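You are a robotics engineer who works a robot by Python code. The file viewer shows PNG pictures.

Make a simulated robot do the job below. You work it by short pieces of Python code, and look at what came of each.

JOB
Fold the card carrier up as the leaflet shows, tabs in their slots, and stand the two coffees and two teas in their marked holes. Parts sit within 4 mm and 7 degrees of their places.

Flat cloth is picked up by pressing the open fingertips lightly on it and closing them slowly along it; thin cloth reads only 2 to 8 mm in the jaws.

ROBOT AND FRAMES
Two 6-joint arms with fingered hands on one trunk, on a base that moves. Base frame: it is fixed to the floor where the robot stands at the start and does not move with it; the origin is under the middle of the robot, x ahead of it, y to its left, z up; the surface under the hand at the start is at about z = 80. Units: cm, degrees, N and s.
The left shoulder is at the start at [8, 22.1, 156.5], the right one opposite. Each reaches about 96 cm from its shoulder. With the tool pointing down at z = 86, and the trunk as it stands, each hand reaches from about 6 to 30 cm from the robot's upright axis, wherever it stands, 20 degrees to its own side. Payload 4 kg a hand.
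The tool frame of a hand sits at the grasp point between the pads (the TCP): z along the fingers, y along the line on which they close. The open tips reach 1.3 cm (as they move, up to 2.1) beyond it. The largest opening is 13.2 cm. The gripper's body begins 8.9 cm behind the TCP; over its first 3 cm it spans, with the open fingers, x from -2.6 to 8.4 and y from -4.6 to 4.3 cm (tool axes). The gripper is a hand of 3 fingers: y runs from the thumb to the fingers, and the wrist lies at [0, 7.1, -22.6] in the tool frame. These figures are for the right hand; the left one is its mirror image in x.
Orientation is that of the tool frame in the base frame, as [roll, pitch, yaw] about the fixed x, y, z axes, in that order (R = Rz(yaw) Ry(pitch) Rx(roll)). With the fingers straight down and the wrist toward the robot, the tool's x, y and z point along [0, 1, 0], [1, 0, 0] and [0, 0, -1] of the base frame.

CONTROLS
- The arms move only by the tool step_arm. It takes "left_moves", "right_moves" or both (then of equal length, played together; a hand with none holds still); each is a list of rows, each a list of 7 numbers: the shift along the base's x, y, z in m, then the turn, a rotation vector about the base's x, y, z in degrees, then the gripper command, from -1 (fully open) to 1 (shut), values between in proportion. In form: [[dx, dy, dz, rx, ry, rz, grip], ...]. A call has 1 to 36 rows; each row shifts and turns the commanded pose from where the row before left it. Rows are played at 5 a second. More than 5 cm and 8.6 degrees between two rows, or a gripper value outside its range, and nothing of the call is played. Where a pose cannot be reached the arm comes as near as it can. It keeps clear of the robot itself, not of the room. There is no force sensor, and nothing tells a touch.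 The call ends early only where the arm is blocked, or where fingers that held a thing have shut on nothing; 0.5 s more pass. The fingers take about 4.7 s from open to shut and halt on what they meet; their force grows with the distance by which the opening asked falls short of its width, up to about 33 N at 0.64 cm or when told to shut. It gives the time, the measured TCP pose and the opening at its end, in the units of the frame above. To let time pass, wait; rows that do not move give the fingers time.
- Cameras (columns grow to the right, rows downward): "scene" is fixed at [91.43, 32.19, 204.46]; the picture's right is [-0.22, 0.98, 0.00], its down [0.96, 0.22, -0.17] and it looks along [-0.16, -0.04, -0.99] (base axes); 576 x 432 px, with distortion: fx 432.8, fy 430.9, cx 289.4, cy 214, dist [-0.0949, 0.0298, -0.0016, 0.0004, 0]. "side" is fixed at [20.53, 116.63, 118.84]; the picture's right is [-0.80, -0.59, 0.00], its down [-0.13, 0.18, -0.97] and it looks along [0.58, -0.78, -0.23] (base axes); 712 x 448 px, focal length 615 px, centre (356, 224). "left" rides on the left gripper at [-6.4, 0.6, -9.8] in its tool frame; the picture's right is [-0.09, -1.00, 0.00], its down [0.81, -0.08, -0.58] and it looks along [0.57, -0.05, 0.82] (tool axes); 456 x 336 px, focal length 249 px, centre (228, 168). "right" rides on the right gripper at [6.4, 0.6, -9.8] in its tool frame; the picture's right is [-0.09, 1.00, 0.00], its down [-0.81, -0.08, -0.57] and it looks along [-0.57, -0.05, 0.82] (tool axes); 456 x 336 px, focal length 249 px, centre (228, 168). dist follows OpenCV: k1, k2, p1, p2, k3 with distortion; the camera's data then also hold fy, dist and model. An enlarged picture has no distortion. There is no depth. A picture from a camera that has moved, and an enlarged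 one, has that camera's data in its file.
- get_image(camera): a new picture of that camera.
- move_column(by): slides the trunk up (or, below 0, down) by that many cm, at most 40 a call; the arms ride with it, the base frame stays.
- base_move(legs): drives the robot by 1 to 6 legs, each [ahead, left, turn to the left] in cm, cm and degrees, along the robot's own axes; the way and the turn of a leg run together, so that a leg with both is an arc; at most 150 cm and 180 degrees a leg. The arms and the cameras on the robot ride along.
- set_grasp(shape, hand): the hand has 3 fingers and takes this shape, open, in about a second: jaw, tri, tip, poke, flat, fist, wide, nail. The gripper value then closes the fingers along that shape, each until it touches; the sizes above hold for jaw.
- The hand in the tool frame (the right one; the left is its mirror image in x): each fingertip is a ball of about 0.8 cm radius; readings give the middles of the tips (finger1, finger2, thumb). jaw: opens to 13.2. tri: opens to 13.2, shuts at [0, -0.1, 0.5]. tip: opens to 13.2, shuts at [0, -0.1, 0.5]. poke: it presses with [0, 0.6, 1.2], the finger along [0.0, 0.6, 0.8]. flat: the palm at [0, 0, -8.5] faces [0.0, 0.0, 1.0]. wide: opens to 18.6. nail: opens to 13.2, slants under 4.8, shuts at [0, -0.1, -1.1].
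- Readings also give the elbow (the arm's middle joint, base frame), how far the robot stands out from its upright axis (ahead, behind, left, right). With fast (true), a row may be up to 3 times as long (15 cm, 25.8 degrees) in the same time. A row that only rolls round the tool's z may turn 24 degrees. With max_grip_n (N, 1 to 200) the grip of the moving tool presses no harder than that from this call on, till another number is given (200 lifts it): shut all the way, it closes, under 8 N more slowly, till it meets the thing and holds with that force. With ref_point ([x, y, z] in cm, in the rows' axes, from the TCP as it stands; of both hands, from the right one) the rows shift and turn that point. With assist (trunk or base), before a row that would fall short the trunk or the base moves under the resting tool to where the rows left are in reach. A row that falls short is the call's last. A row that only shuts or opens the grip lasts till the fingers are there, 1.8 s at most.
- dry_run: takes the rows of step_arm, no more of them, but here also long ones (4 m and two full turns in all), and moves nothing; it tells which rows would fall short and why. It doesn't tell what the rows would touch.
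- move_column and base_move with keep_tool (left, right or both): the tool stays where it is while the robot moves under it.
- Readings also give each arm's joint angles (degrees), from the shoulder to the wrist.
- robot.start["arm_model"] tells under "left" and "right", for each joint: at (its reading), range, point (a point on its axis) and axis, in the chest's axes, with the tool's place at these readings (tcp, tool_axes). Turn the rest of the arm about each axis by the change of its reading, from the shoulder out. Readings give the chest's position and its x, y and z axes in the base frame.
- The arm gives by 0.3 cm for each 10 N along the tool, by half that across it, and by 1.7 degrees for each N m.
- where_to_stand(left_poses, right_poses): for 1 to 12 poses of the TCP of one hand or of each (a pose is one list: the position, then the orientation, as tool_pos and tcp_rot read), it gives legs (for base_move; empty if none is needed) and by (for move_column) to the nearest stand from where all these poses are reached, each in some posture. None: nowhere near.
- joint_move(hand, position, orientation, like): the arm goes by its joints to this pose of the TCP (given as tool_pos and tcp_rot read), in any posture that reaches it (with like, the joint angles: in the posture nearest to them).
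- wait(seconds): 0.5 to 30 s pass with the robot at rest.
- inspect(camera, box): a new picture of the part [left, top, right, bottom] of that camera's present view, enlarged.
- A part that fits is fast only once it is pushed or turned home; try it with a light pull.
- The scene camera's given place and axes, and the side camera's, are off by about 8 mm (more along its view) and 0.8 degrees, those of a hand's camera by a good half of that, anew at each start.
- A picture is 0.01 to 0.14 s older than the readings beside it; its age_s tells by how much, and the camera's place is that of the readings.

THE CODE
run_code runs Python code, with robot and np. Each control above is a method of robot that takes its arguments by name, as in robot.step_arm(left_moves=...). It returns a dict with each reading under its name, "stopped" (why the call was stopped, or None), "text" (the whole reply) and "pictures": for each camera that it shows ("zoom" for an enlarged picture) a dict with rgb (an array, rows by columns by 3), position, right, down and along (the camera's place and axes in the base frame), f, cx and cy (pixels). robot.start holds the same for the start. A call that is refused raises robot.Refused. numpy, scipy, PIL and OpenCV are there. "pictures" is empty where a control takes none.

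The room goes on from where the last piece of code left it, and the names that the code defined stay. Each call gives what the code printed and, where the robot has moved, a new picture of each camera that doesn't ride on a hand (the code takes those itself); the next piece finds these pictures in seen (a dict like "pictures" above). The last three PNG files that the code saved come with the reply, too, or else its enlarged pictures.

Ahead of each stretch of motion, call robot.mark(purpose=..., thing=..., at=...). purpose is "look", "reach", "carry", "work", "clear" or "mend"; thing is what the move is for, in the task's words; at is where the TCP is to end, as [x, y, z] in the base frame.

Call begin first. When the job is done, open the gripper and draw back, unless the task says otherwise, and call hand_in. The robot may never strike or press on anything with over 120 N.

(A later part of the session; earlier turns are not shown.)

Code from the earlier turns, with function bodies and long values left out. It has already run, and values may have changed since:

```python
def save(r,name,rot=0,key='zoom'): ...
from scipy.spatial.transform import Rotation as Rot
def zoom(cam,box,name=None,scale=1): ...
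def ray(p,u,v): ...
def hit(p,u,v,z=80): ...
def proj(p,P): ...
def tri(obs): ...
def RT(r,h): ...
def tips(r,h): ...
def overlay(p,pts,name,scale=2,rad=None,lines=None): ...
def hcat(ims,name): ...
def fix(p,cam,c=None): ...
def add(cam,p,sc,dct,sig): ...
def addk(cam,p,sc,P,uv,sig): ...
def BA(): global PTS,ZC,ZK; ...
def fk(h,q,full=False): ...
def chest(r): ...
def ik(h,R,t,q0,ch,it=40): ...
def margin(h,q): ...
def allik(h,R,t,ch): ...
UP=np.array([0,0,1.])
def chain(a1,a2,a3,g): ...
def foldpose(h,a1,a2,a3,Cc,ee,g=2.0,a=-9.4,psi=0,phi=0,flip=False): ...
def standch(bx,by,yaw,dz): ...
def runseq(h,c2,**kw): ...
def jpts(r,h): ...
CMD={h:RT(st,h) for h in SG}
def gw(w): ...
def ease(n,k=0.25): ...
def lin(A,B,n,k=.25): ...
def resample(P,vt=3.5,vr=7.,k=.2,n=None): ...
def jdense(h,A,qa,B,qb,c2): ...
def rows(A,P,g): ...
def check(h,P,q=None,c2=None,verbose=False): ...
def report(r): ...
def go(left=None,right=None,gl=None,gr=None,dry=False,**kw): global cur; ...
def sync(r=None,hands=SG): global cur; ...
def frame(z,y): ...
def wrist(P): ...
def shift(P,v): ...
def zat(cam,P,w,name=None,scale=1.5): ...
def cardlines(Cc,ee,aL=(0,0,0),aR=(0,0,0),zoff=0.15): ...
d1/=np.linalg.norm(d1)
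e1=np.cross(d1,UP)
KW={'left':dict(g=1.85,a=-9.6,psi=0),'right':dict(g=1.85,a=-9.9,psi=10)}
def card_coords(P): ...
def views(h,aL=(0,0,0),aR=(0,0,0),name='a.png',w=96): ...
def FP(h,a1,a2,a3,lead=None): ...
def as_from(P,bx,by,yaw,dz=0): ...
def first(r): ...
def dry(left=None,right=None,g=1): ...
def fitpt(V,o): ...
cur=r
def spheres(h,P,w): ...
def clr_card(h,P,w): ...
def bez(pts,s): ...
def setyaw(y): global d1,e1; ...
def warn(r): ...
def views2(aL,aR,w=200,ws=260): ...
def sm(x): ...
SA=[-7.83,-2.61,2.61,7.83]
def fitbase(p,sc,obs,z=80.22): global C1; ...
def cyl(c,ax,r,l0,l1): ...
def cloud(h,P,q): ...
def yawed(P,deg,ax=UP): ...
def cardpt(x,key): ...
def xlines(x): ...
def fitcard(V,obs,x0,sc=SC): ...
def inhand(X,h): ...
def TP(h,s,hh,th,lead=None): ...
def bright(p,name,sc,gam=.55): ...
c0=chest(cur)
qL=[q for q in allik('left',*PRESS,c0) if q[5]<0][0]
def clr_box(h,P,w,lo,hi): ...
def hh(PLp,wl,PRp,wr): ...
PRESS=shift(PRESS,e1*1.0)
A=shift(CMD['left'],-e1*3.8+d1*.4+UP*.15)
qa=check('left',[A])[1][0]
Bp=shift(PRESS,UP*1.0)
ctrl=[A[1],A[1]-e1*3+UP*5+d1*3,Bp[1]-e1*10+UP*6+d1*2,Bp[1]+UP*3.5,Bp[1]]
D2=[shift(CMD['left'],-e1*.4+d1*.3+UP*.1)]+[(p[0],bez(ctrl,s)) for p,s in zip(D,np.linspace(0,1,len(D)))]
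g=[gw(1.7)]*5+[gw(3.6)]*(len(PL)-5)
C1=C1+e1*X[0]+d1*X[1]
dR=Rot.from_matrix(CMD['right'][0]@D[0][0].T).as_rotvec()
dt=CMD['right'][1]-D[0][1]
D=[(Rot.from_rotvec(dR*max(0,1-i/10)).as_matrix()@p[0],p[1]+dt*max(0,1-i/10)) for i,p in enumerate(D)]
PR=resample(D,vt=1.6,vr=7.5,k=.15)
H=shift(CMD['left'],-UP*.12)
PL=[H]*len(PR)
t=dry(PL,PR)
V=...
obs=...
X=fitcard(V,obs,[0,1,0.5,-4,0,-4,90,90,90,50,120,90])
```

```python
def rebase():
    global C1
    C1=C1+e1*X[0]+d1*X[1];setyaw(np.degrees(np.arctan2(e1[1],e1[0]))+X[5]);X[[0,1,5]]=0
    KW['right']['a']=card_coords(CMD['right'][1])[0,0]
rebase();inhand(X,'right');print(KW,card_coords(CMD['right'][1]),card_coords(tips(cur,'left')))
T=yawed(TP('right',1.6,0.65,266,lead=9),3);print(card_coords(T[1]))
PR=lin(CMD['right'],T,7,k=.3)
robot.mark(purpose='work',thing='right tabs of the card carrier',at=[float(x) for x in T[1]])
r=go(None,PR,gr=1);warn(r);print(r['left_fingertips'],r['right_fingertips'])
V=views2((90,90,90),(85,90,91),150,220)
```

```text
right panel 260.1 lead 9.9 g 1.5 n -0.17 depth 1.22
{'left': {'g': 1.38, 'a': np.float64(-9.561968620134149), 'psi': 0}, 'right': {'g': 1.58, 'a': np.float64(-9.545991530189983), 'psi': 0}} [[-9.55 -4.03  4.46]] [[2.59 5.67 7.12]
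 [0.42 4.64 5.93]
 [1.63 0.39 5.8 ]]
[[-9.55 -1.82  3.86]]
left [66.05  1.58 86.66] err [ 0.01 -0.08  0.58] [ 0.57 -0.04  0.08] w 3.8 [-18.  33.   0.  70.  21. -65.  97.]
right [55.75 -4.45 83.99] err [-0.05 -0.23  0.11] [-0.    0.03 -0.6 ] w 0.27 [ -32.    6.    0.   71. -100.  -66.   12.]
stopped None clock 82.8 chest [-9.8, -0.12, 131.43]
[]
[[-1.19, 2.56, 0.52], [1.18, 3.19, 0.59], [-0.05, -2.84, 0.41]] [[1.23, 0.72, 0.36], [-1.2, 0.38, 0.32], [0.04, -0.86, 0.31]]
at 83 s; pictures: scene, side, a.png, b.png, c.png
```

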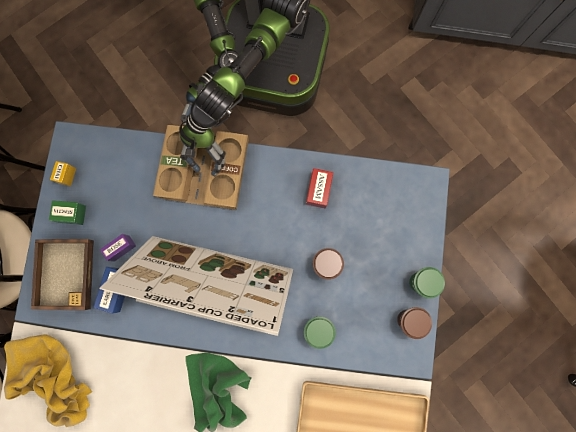

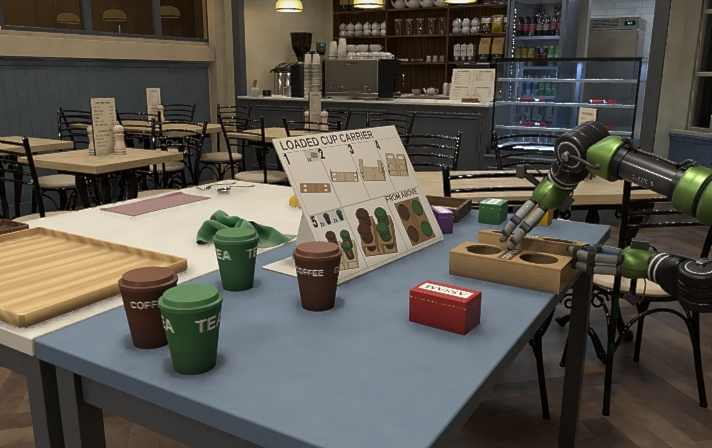

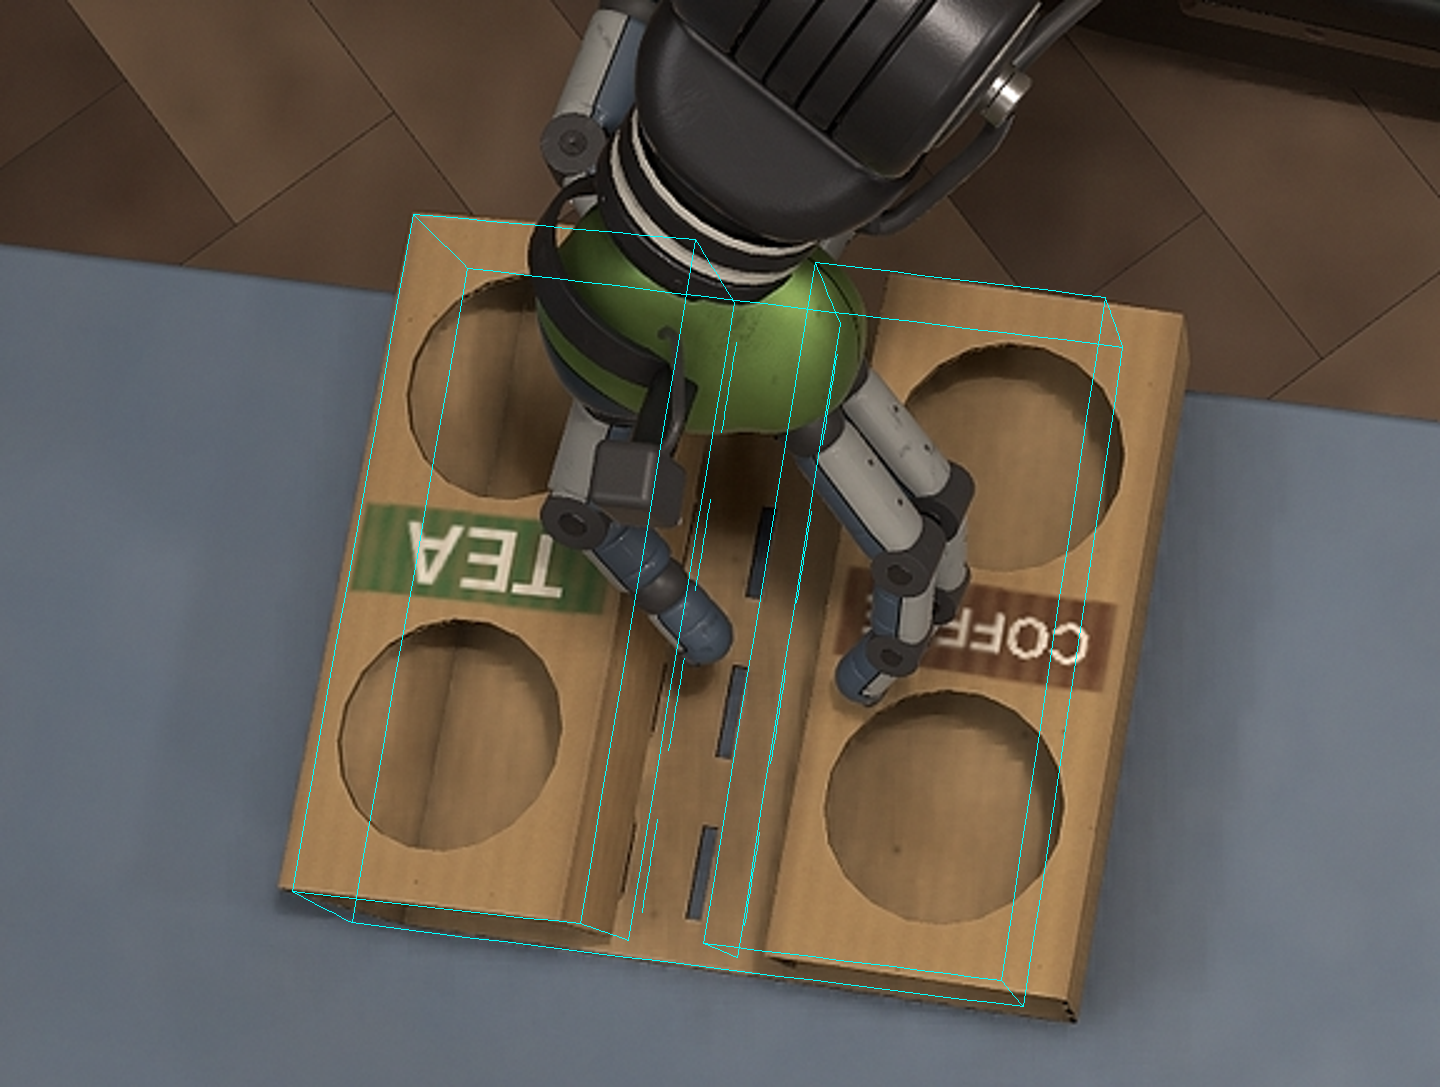

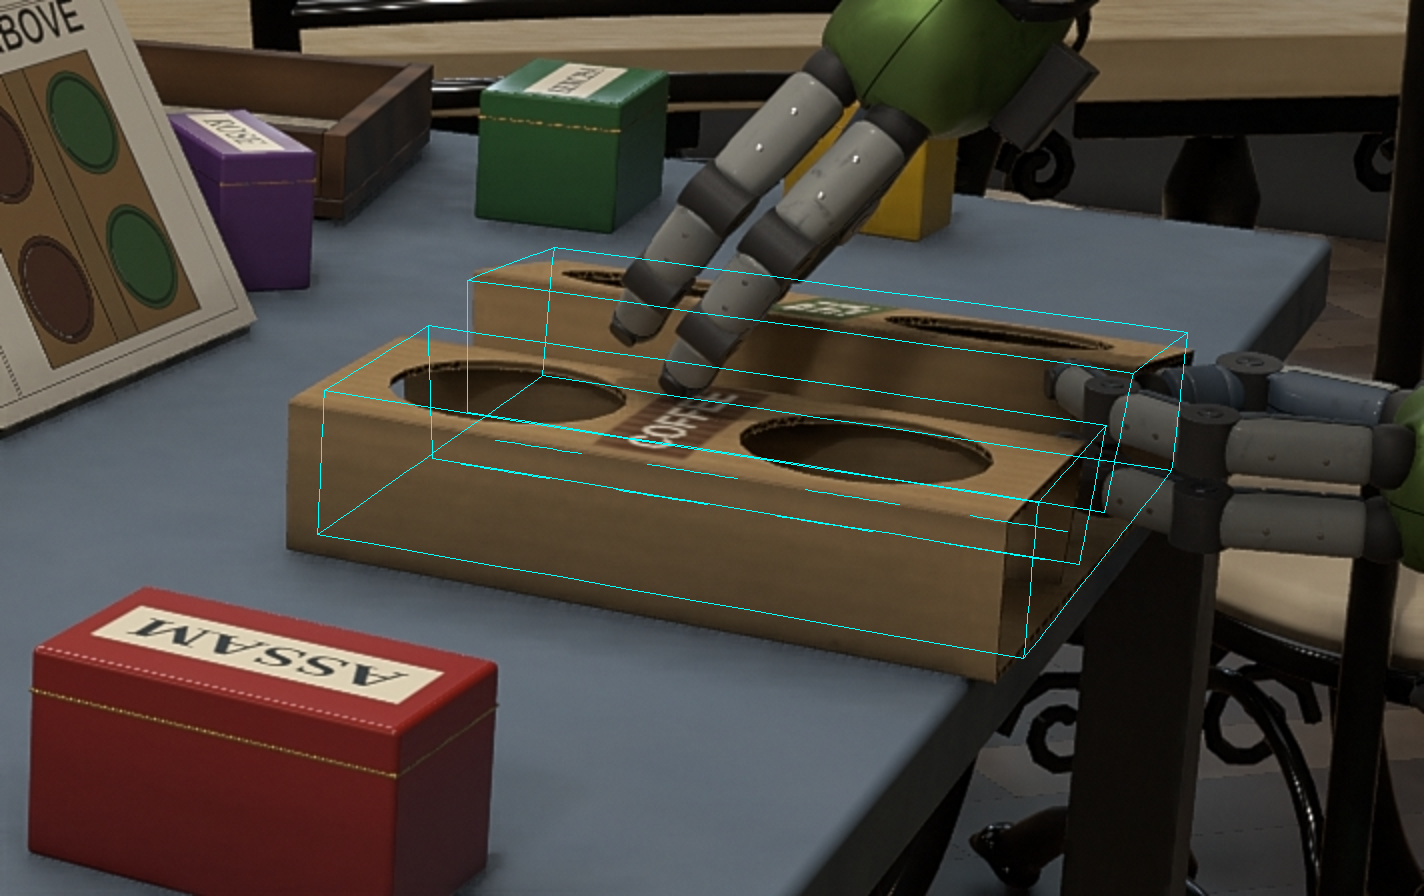

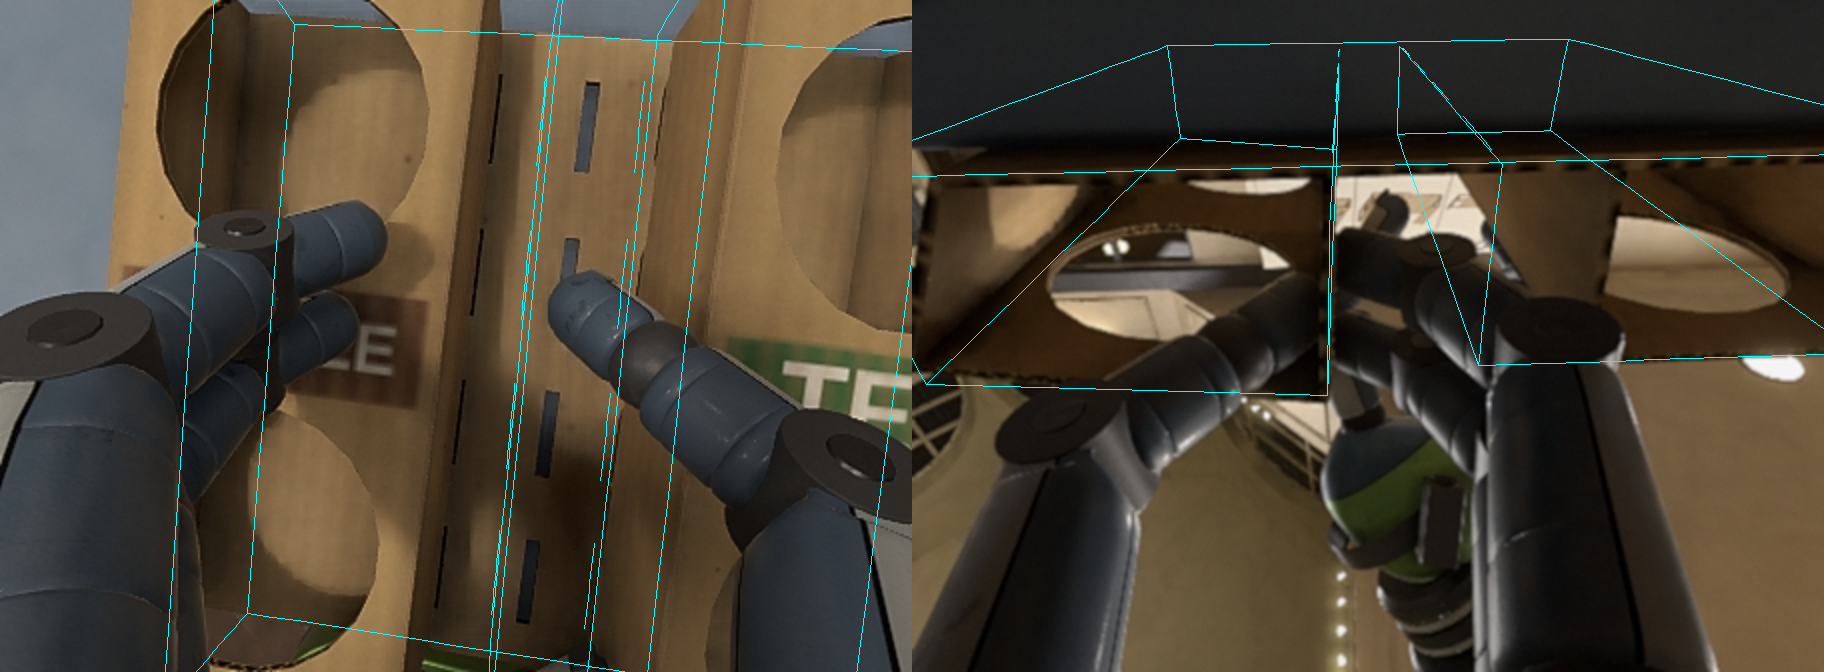

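```python
T=shift(CMD['left'],-UP*.2)
PL=lin(CMD['left'],T,6,k=.1)
robot.mark(purpose='mend',thing='base of the card carrier',at=[float(x) for x in T[1]])
r=go(PL,None,gl=[gw(w) for w in (3.1,2.6,2.1,1.6,1.2,1.2)]);warn(r);print(r['left_fingertips'],r['right_fingertips'])
V=views2((90,90,90),(85,90,91),150,220)
```

```text
left [65.88  1.6  86.75] err [-0.16 -0.06  0.87] [ 0.41 -0.05  0.17] w 1.27 [-18.  33.   0.  70.  21. -65.  97.]
right [55.77 -4.25 84.1 ] err [-0.03 -0.03  0.22] [ 0.01 -0.08 -0.49] w 0.26 [ -32.    7.    0.   71. -100.  -66.   12.]
stopped None clock 85.7 chest [-9.96, 0.02, 131.38]
[]
[[-1.26, 1.28, 0.52], [1.16, 1.27, 0.43], [0.07, -1.49, 0.38]] [[1.23, 0.72, 0.36], [-1.22, 0.47, 0.39], [0.04, -0.86, 0.31]]
at 86 s; pictures: scene, side, a.png, b.png, c.png
```

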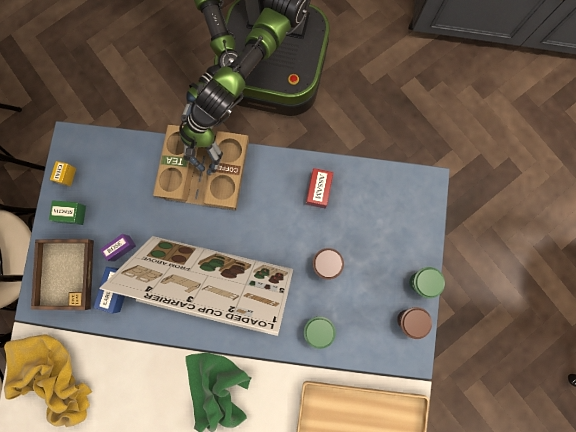

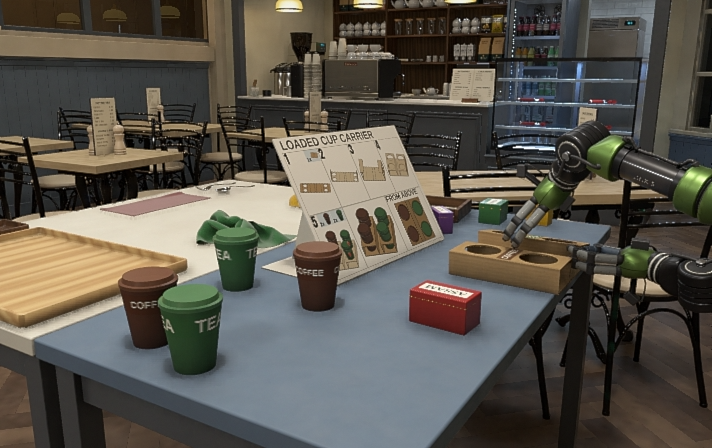

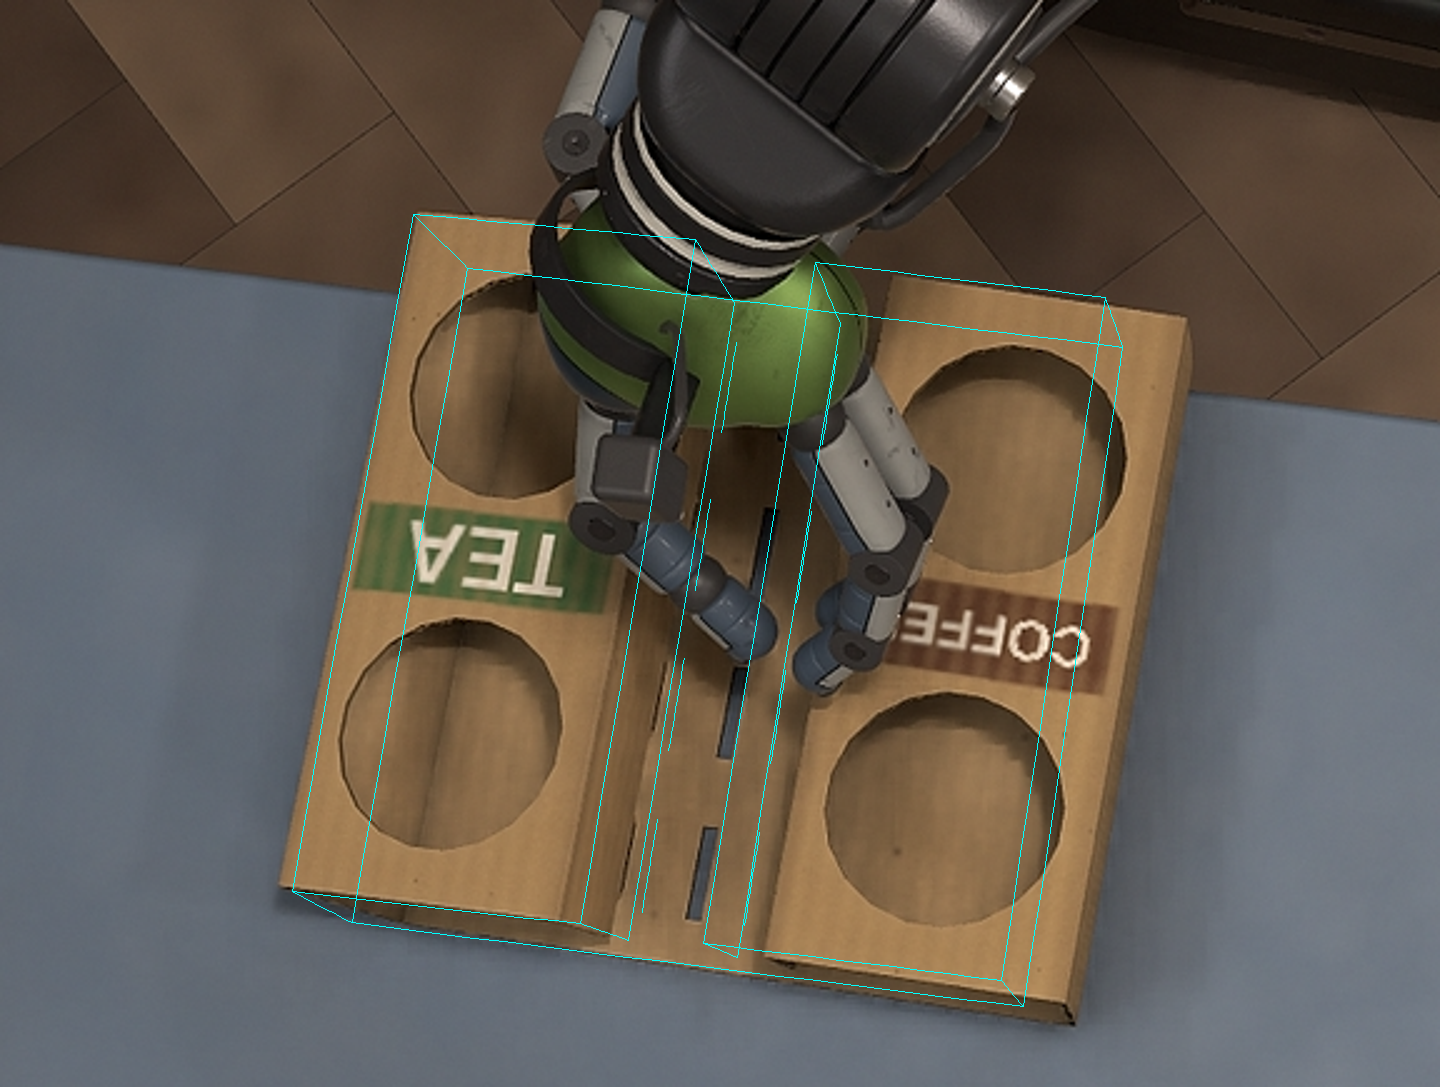

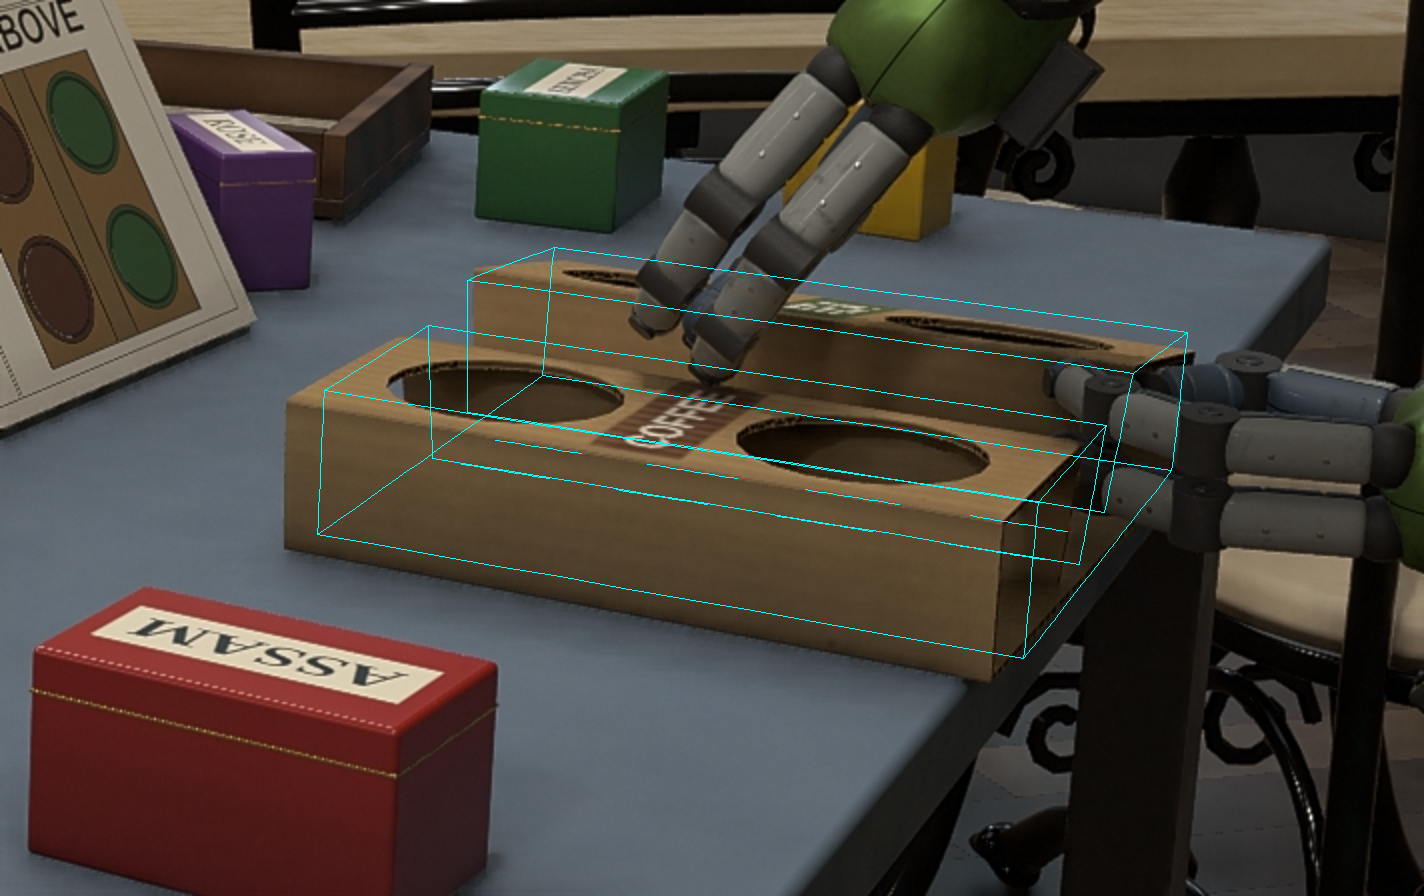

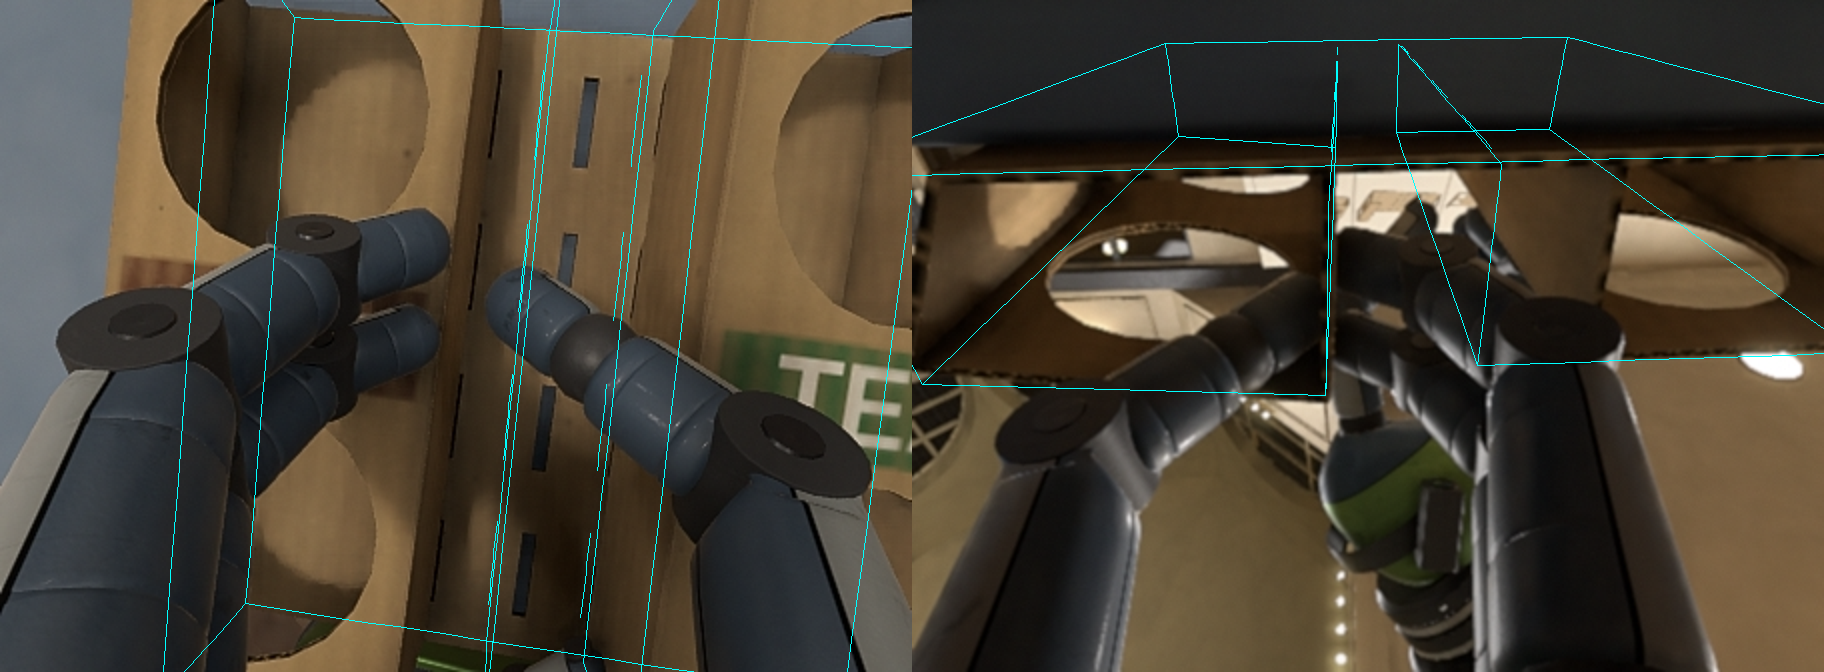

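```python
fitbase(V['left'],2,{(SA[3],-1.62):(586,122),(SA[1],-1.62):(544,428),(SA[0],-1.62):(524,575)})
print(card_coords(tips(cur,'left')),card_coords(CMD['right'][1]))
T=shift(CMD['right'],d1*1.0)
robot.mark(purpose='work',thing='right tabs of the card carrier',at=[float(x) for x in T[1]+d1*1.1])
r=go(None,lin(CMD['right'],T,5,k=.3),gr=1);warn(r);print(r['left_fingertips'],r['right_fingertips'])
V=views2((90,90,90),(85,90,91),150,220)
```

```text
shift [[-0.16  1.88  0.  ]] yaw 3.8789621600174238 res 0.05076112230172214
[[ 2.46  2.43  7.16]
 [ 0.38  2.51  5.93]
 [ 1.39 -0.27  6.16]] [[-9.27 -3.99  3.86]]
left [65.96  1.65 86.85] err [-0.08 -0.01  0.97] [ 0.58 -0.24  0.18] w 1.15 [-18.  33.   0.  70.  21. -65.  97.]
right [55.61 -3.4  83.94] err [-0.13 -0.17  0.06] [ 0.22 -0.11 -0.79] w 0.26 [-34.   7.   0.  70. -99. -67.  12.]
stopped None clock 87.4 chest [-9.98, -0.01, 131.38]
[]
[[-1.19, 1.35, 0.54], [1.16, 1.57, 0.62], [0.01, -1.51, 0.43]] [[1.23, 0.72, 0.36], [-1.16, 0.35, 0.45], [0.04, -0.86, 0.31]]
at 87 s; pictures: scene, side, a.png, b.png, c.png
```

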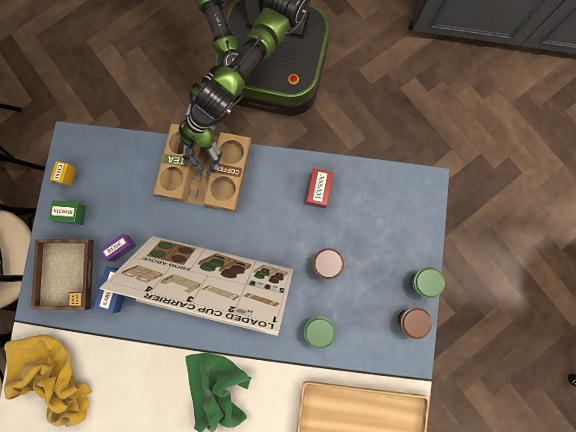

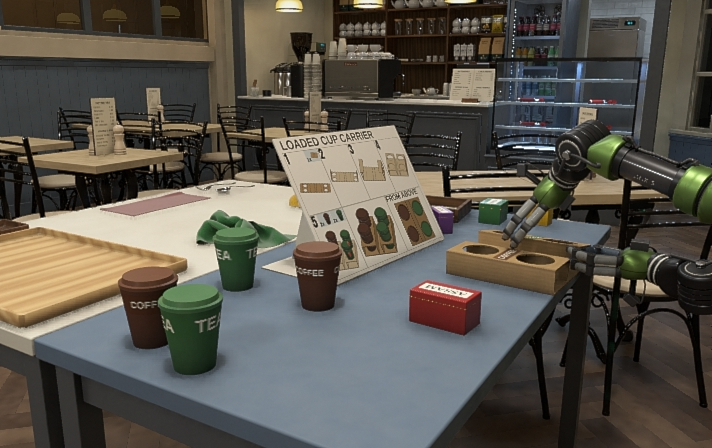

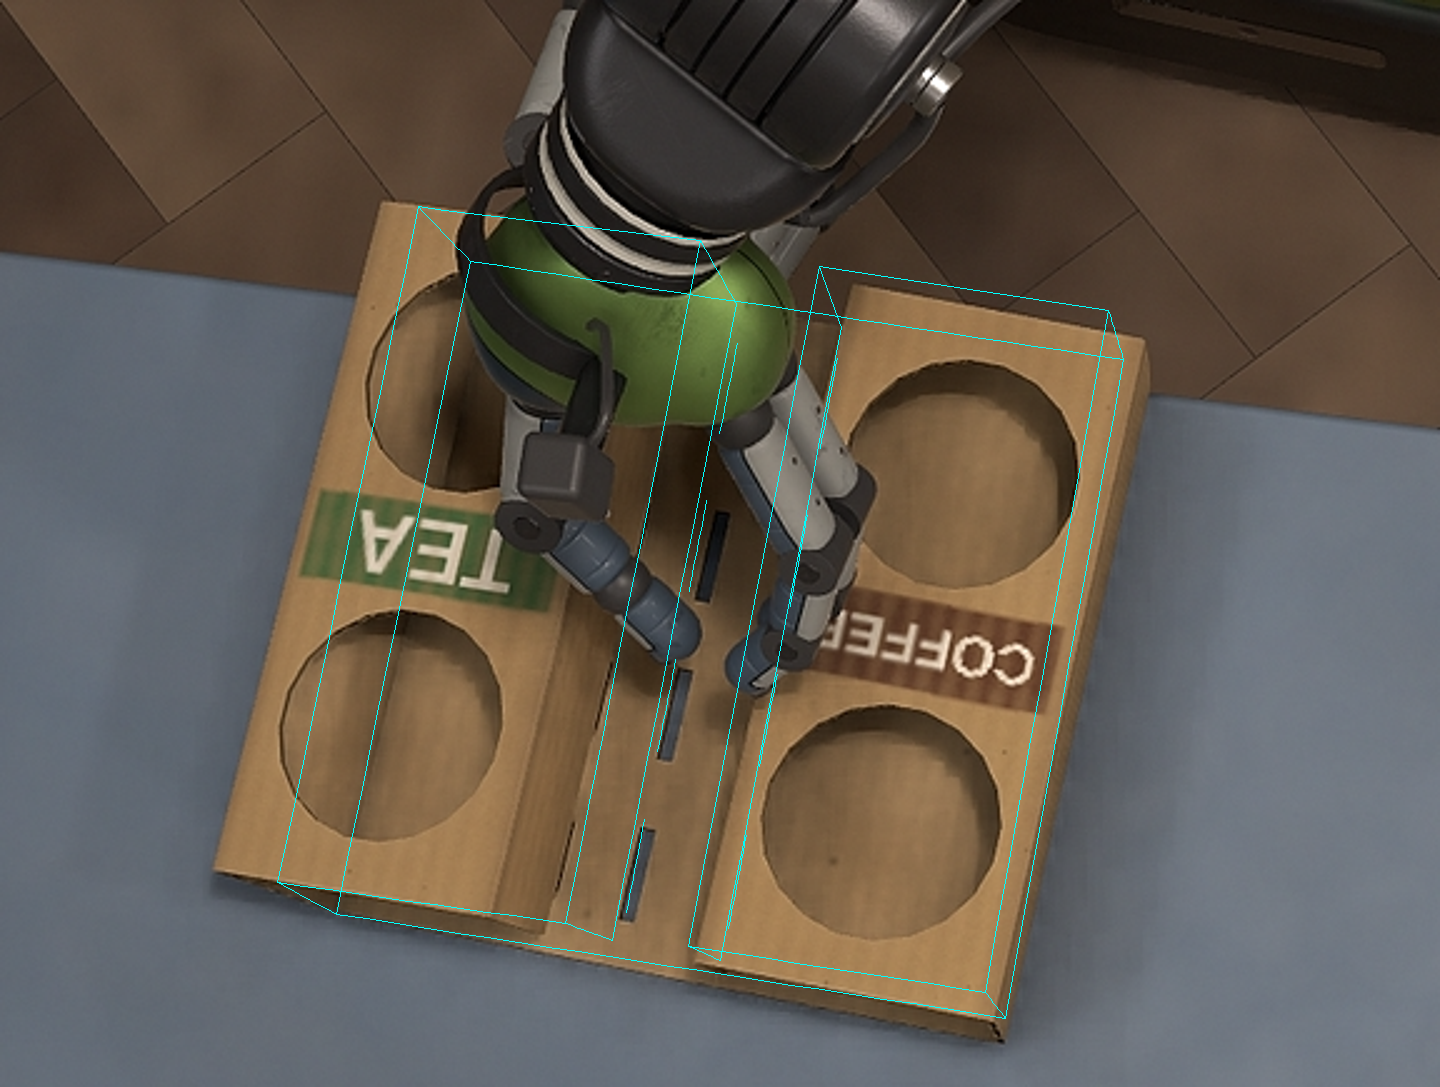

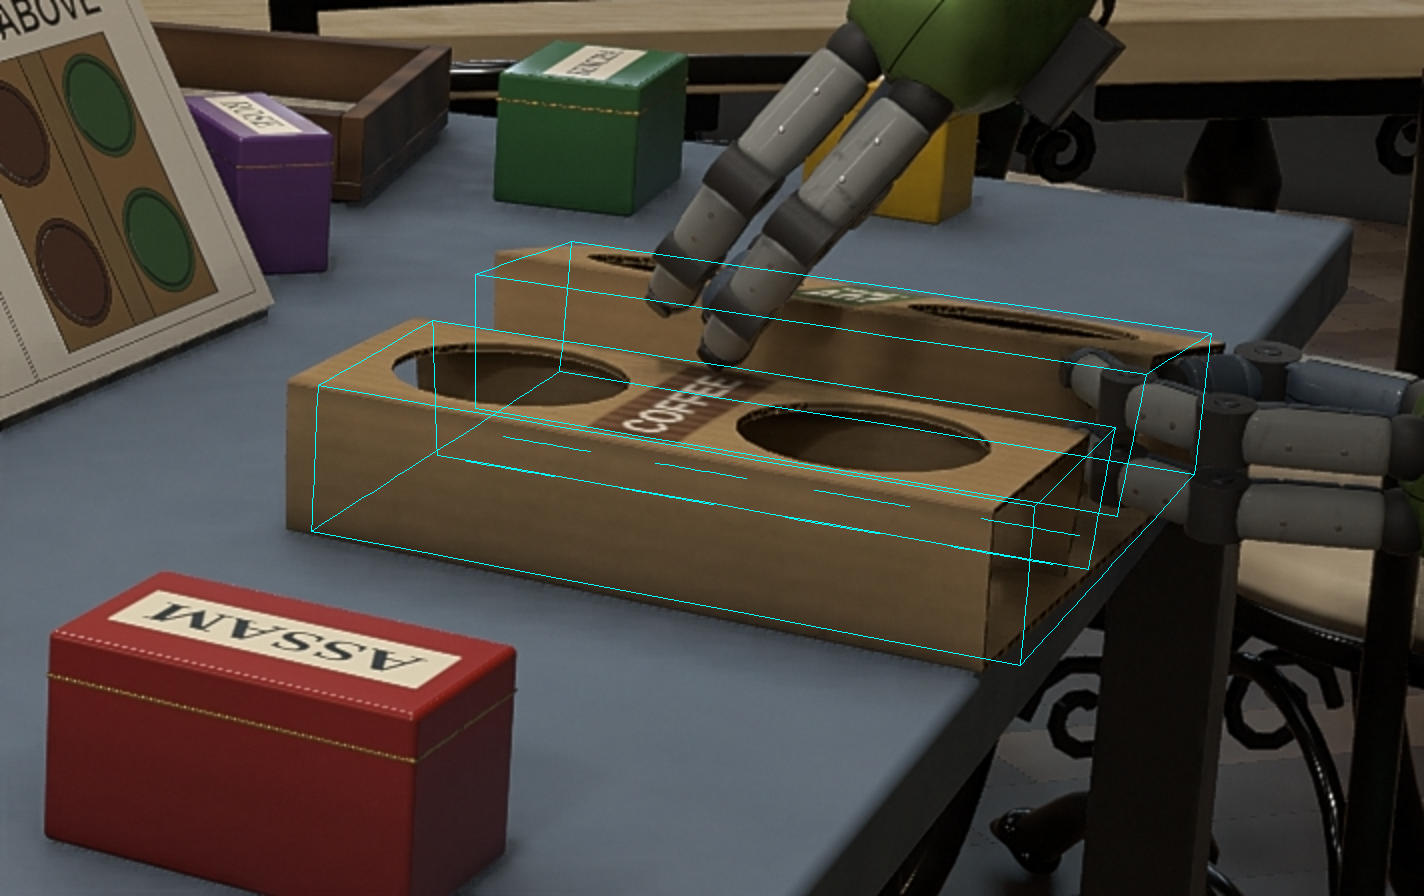

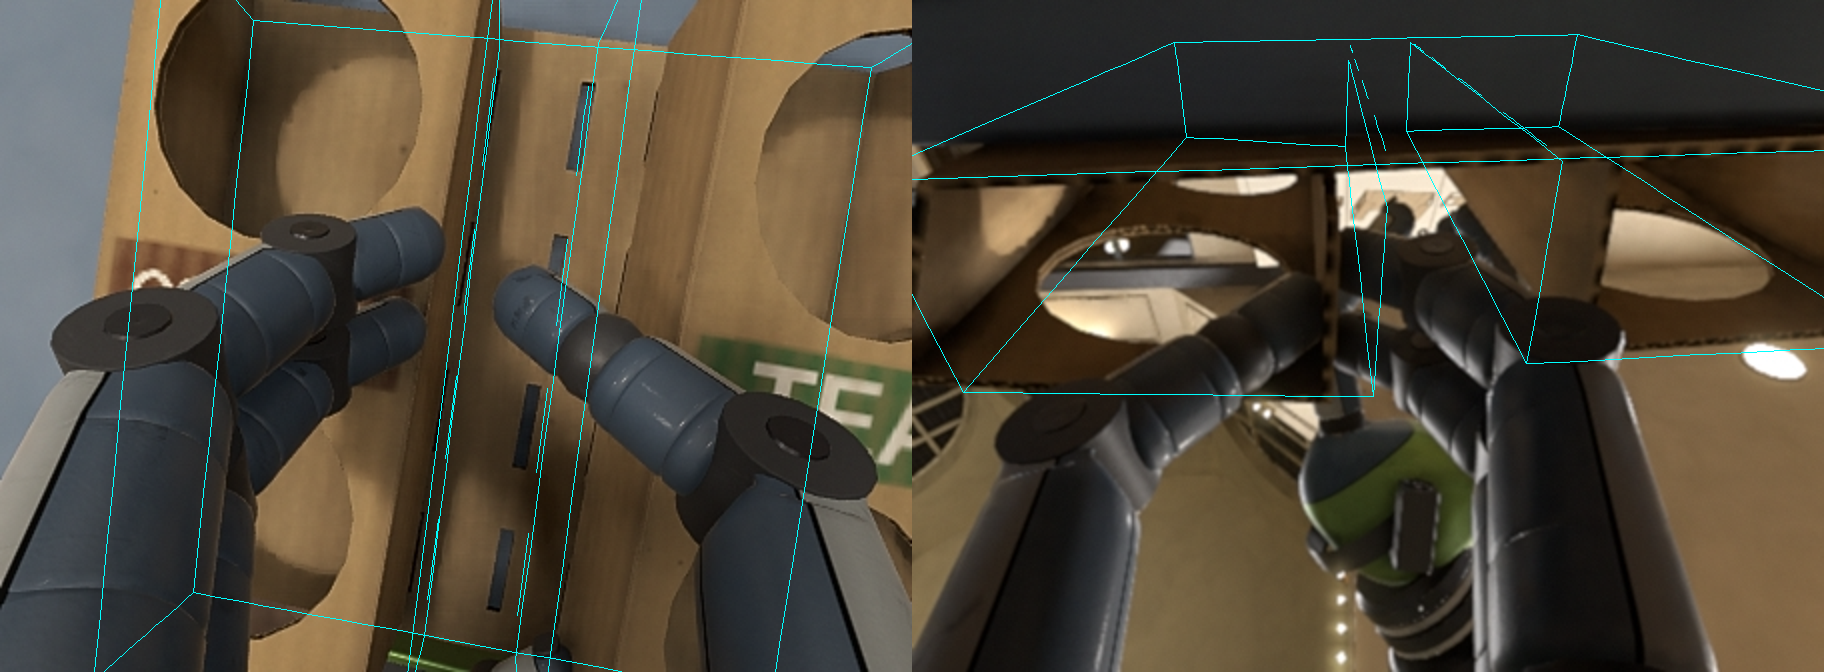

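```python
fitbase(V['left'],2,{(SA[3],-1.62):(581,126),(SA[1],-1.62):(526,426),(SA[0],-1.62):(500,570)})
wp=7.6;yy=wp/2+.87
def stoppose(gap=0.1):
    th=C1+e1*-1.8+d1*3.4+UP*5.72; f2=C1+e1*-6.0+d1*(11.55+gap)+UP*3.7
    a=np.array([1.2,2*yy+.15,.1]);b=f2-th
    tilt=np.radians(27);z=np.sin(tilt)*Rot.from_euler('z',15,degrees=True).apply(e1)-np.cos(tilt)*UP
    R=Rot.align_vectors([b/np.linalg.norm(b),z],[a/np.linalg.norm(a),[0,0,1]],weights=[1000,1])[0].as_matrix()
    return R,th-R@[0,-yy-.15,.4]
ST=stoppose();print(card_coords(np.array([[-1.2,yy,.5],[1.2,yy,.5],[0,-yy-.15,.4]])@ST[0].T+ST[1]),ST[0][:,2])
Bp=shift(ST,UP*3.0+d1*.6)
D=lin(shift(CMD['left'],UP*1.2),Bp,30,k=.01)
ctrl=[CMD['left'][1]+UP*1.2,CMD['left'][1]+UP*3.6,Bp[1]+UP*1,Bp[1]]
D=[CMD['left']]+[(p[0],bez(ctrl,s)) for p,s in zip(D,np.linspace(0,1,30))]
PL=resample(D,vt=1.1,vr=6,k=.2);n=len(PL);ws=np.minimum(wp,1.2+np.maximum(0,np.arange(n)-1)*.58)
print(n,np.array([clr_box('left',p,w,[-10.75,-12,0],[10.75,10.75,5.3]) for p,w in zip(PL,ws)]),hh(ST,wp,TP('right',1.6,0,270),.3))
T=yawed(shift(CMD['right'],-UP*.25),-4)
PR=lin(CMD['right'],T,3);PR+=[T]*(n-3)
t=dry(PL,PR);print(t)
if 'every' in t[0]:
    robot.mark(purpose='mend',thing='left tube of the card carrier',at=[float(x) for x in ST[1]])
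    r=go(PL,PR,gl=[gw(1.2)]*2+[gw(wp)]*(n-2),gr=1);warn(r);print(r['left_fingertips'],r['right_fingertips'])
    V=views2((90,90,90),(55,115,95),150,220)
```

```text
shift [[0.18 0.44 0.  ]] yaw 1.1600174596911947 res 0.05030628238411339
[[-4.11 12.64  4.78]
 [-6.04 11.73  3.68]
 [-1.8   3.4   5.72]] [ 0.48  0.05 -0.88]
13 [-0.83 -0.08  0.76  1.22  1.48  1.63  1.69  1.69  1.62  1.48  1.27  1.23  1.18] 5.971976971846448
['every row is in reach']
left [60.99  9.39 88.5 ] err [-0.09  0.19  0.12] [0.26 0.2  0.26] w 7.57 [ -9.  21.   0.  92.  29. -66. 112.]
right [55.75 -3.23 83.7 ] err [ 0.01 -0.    0.07] [ 0.1   0.01 -0.4 ] w 0.26 [-35.   9.   0.  67. -98. -72.  12.]
stopped None clock 90.6 chest [-9.65, 0.1, 131.45]
[]
[[-1.16, 4.5, 0.5], [1.22, 4.61, 0.51], [-0.01, -4.72, 0.38]] [[1.23, 0.72, 0.36], [-1.2, 0.5, 0.4], [0.04, -0.86, 0.31]]
at 91 s; pictures: scene, side, a.png, b.png, c.png
```

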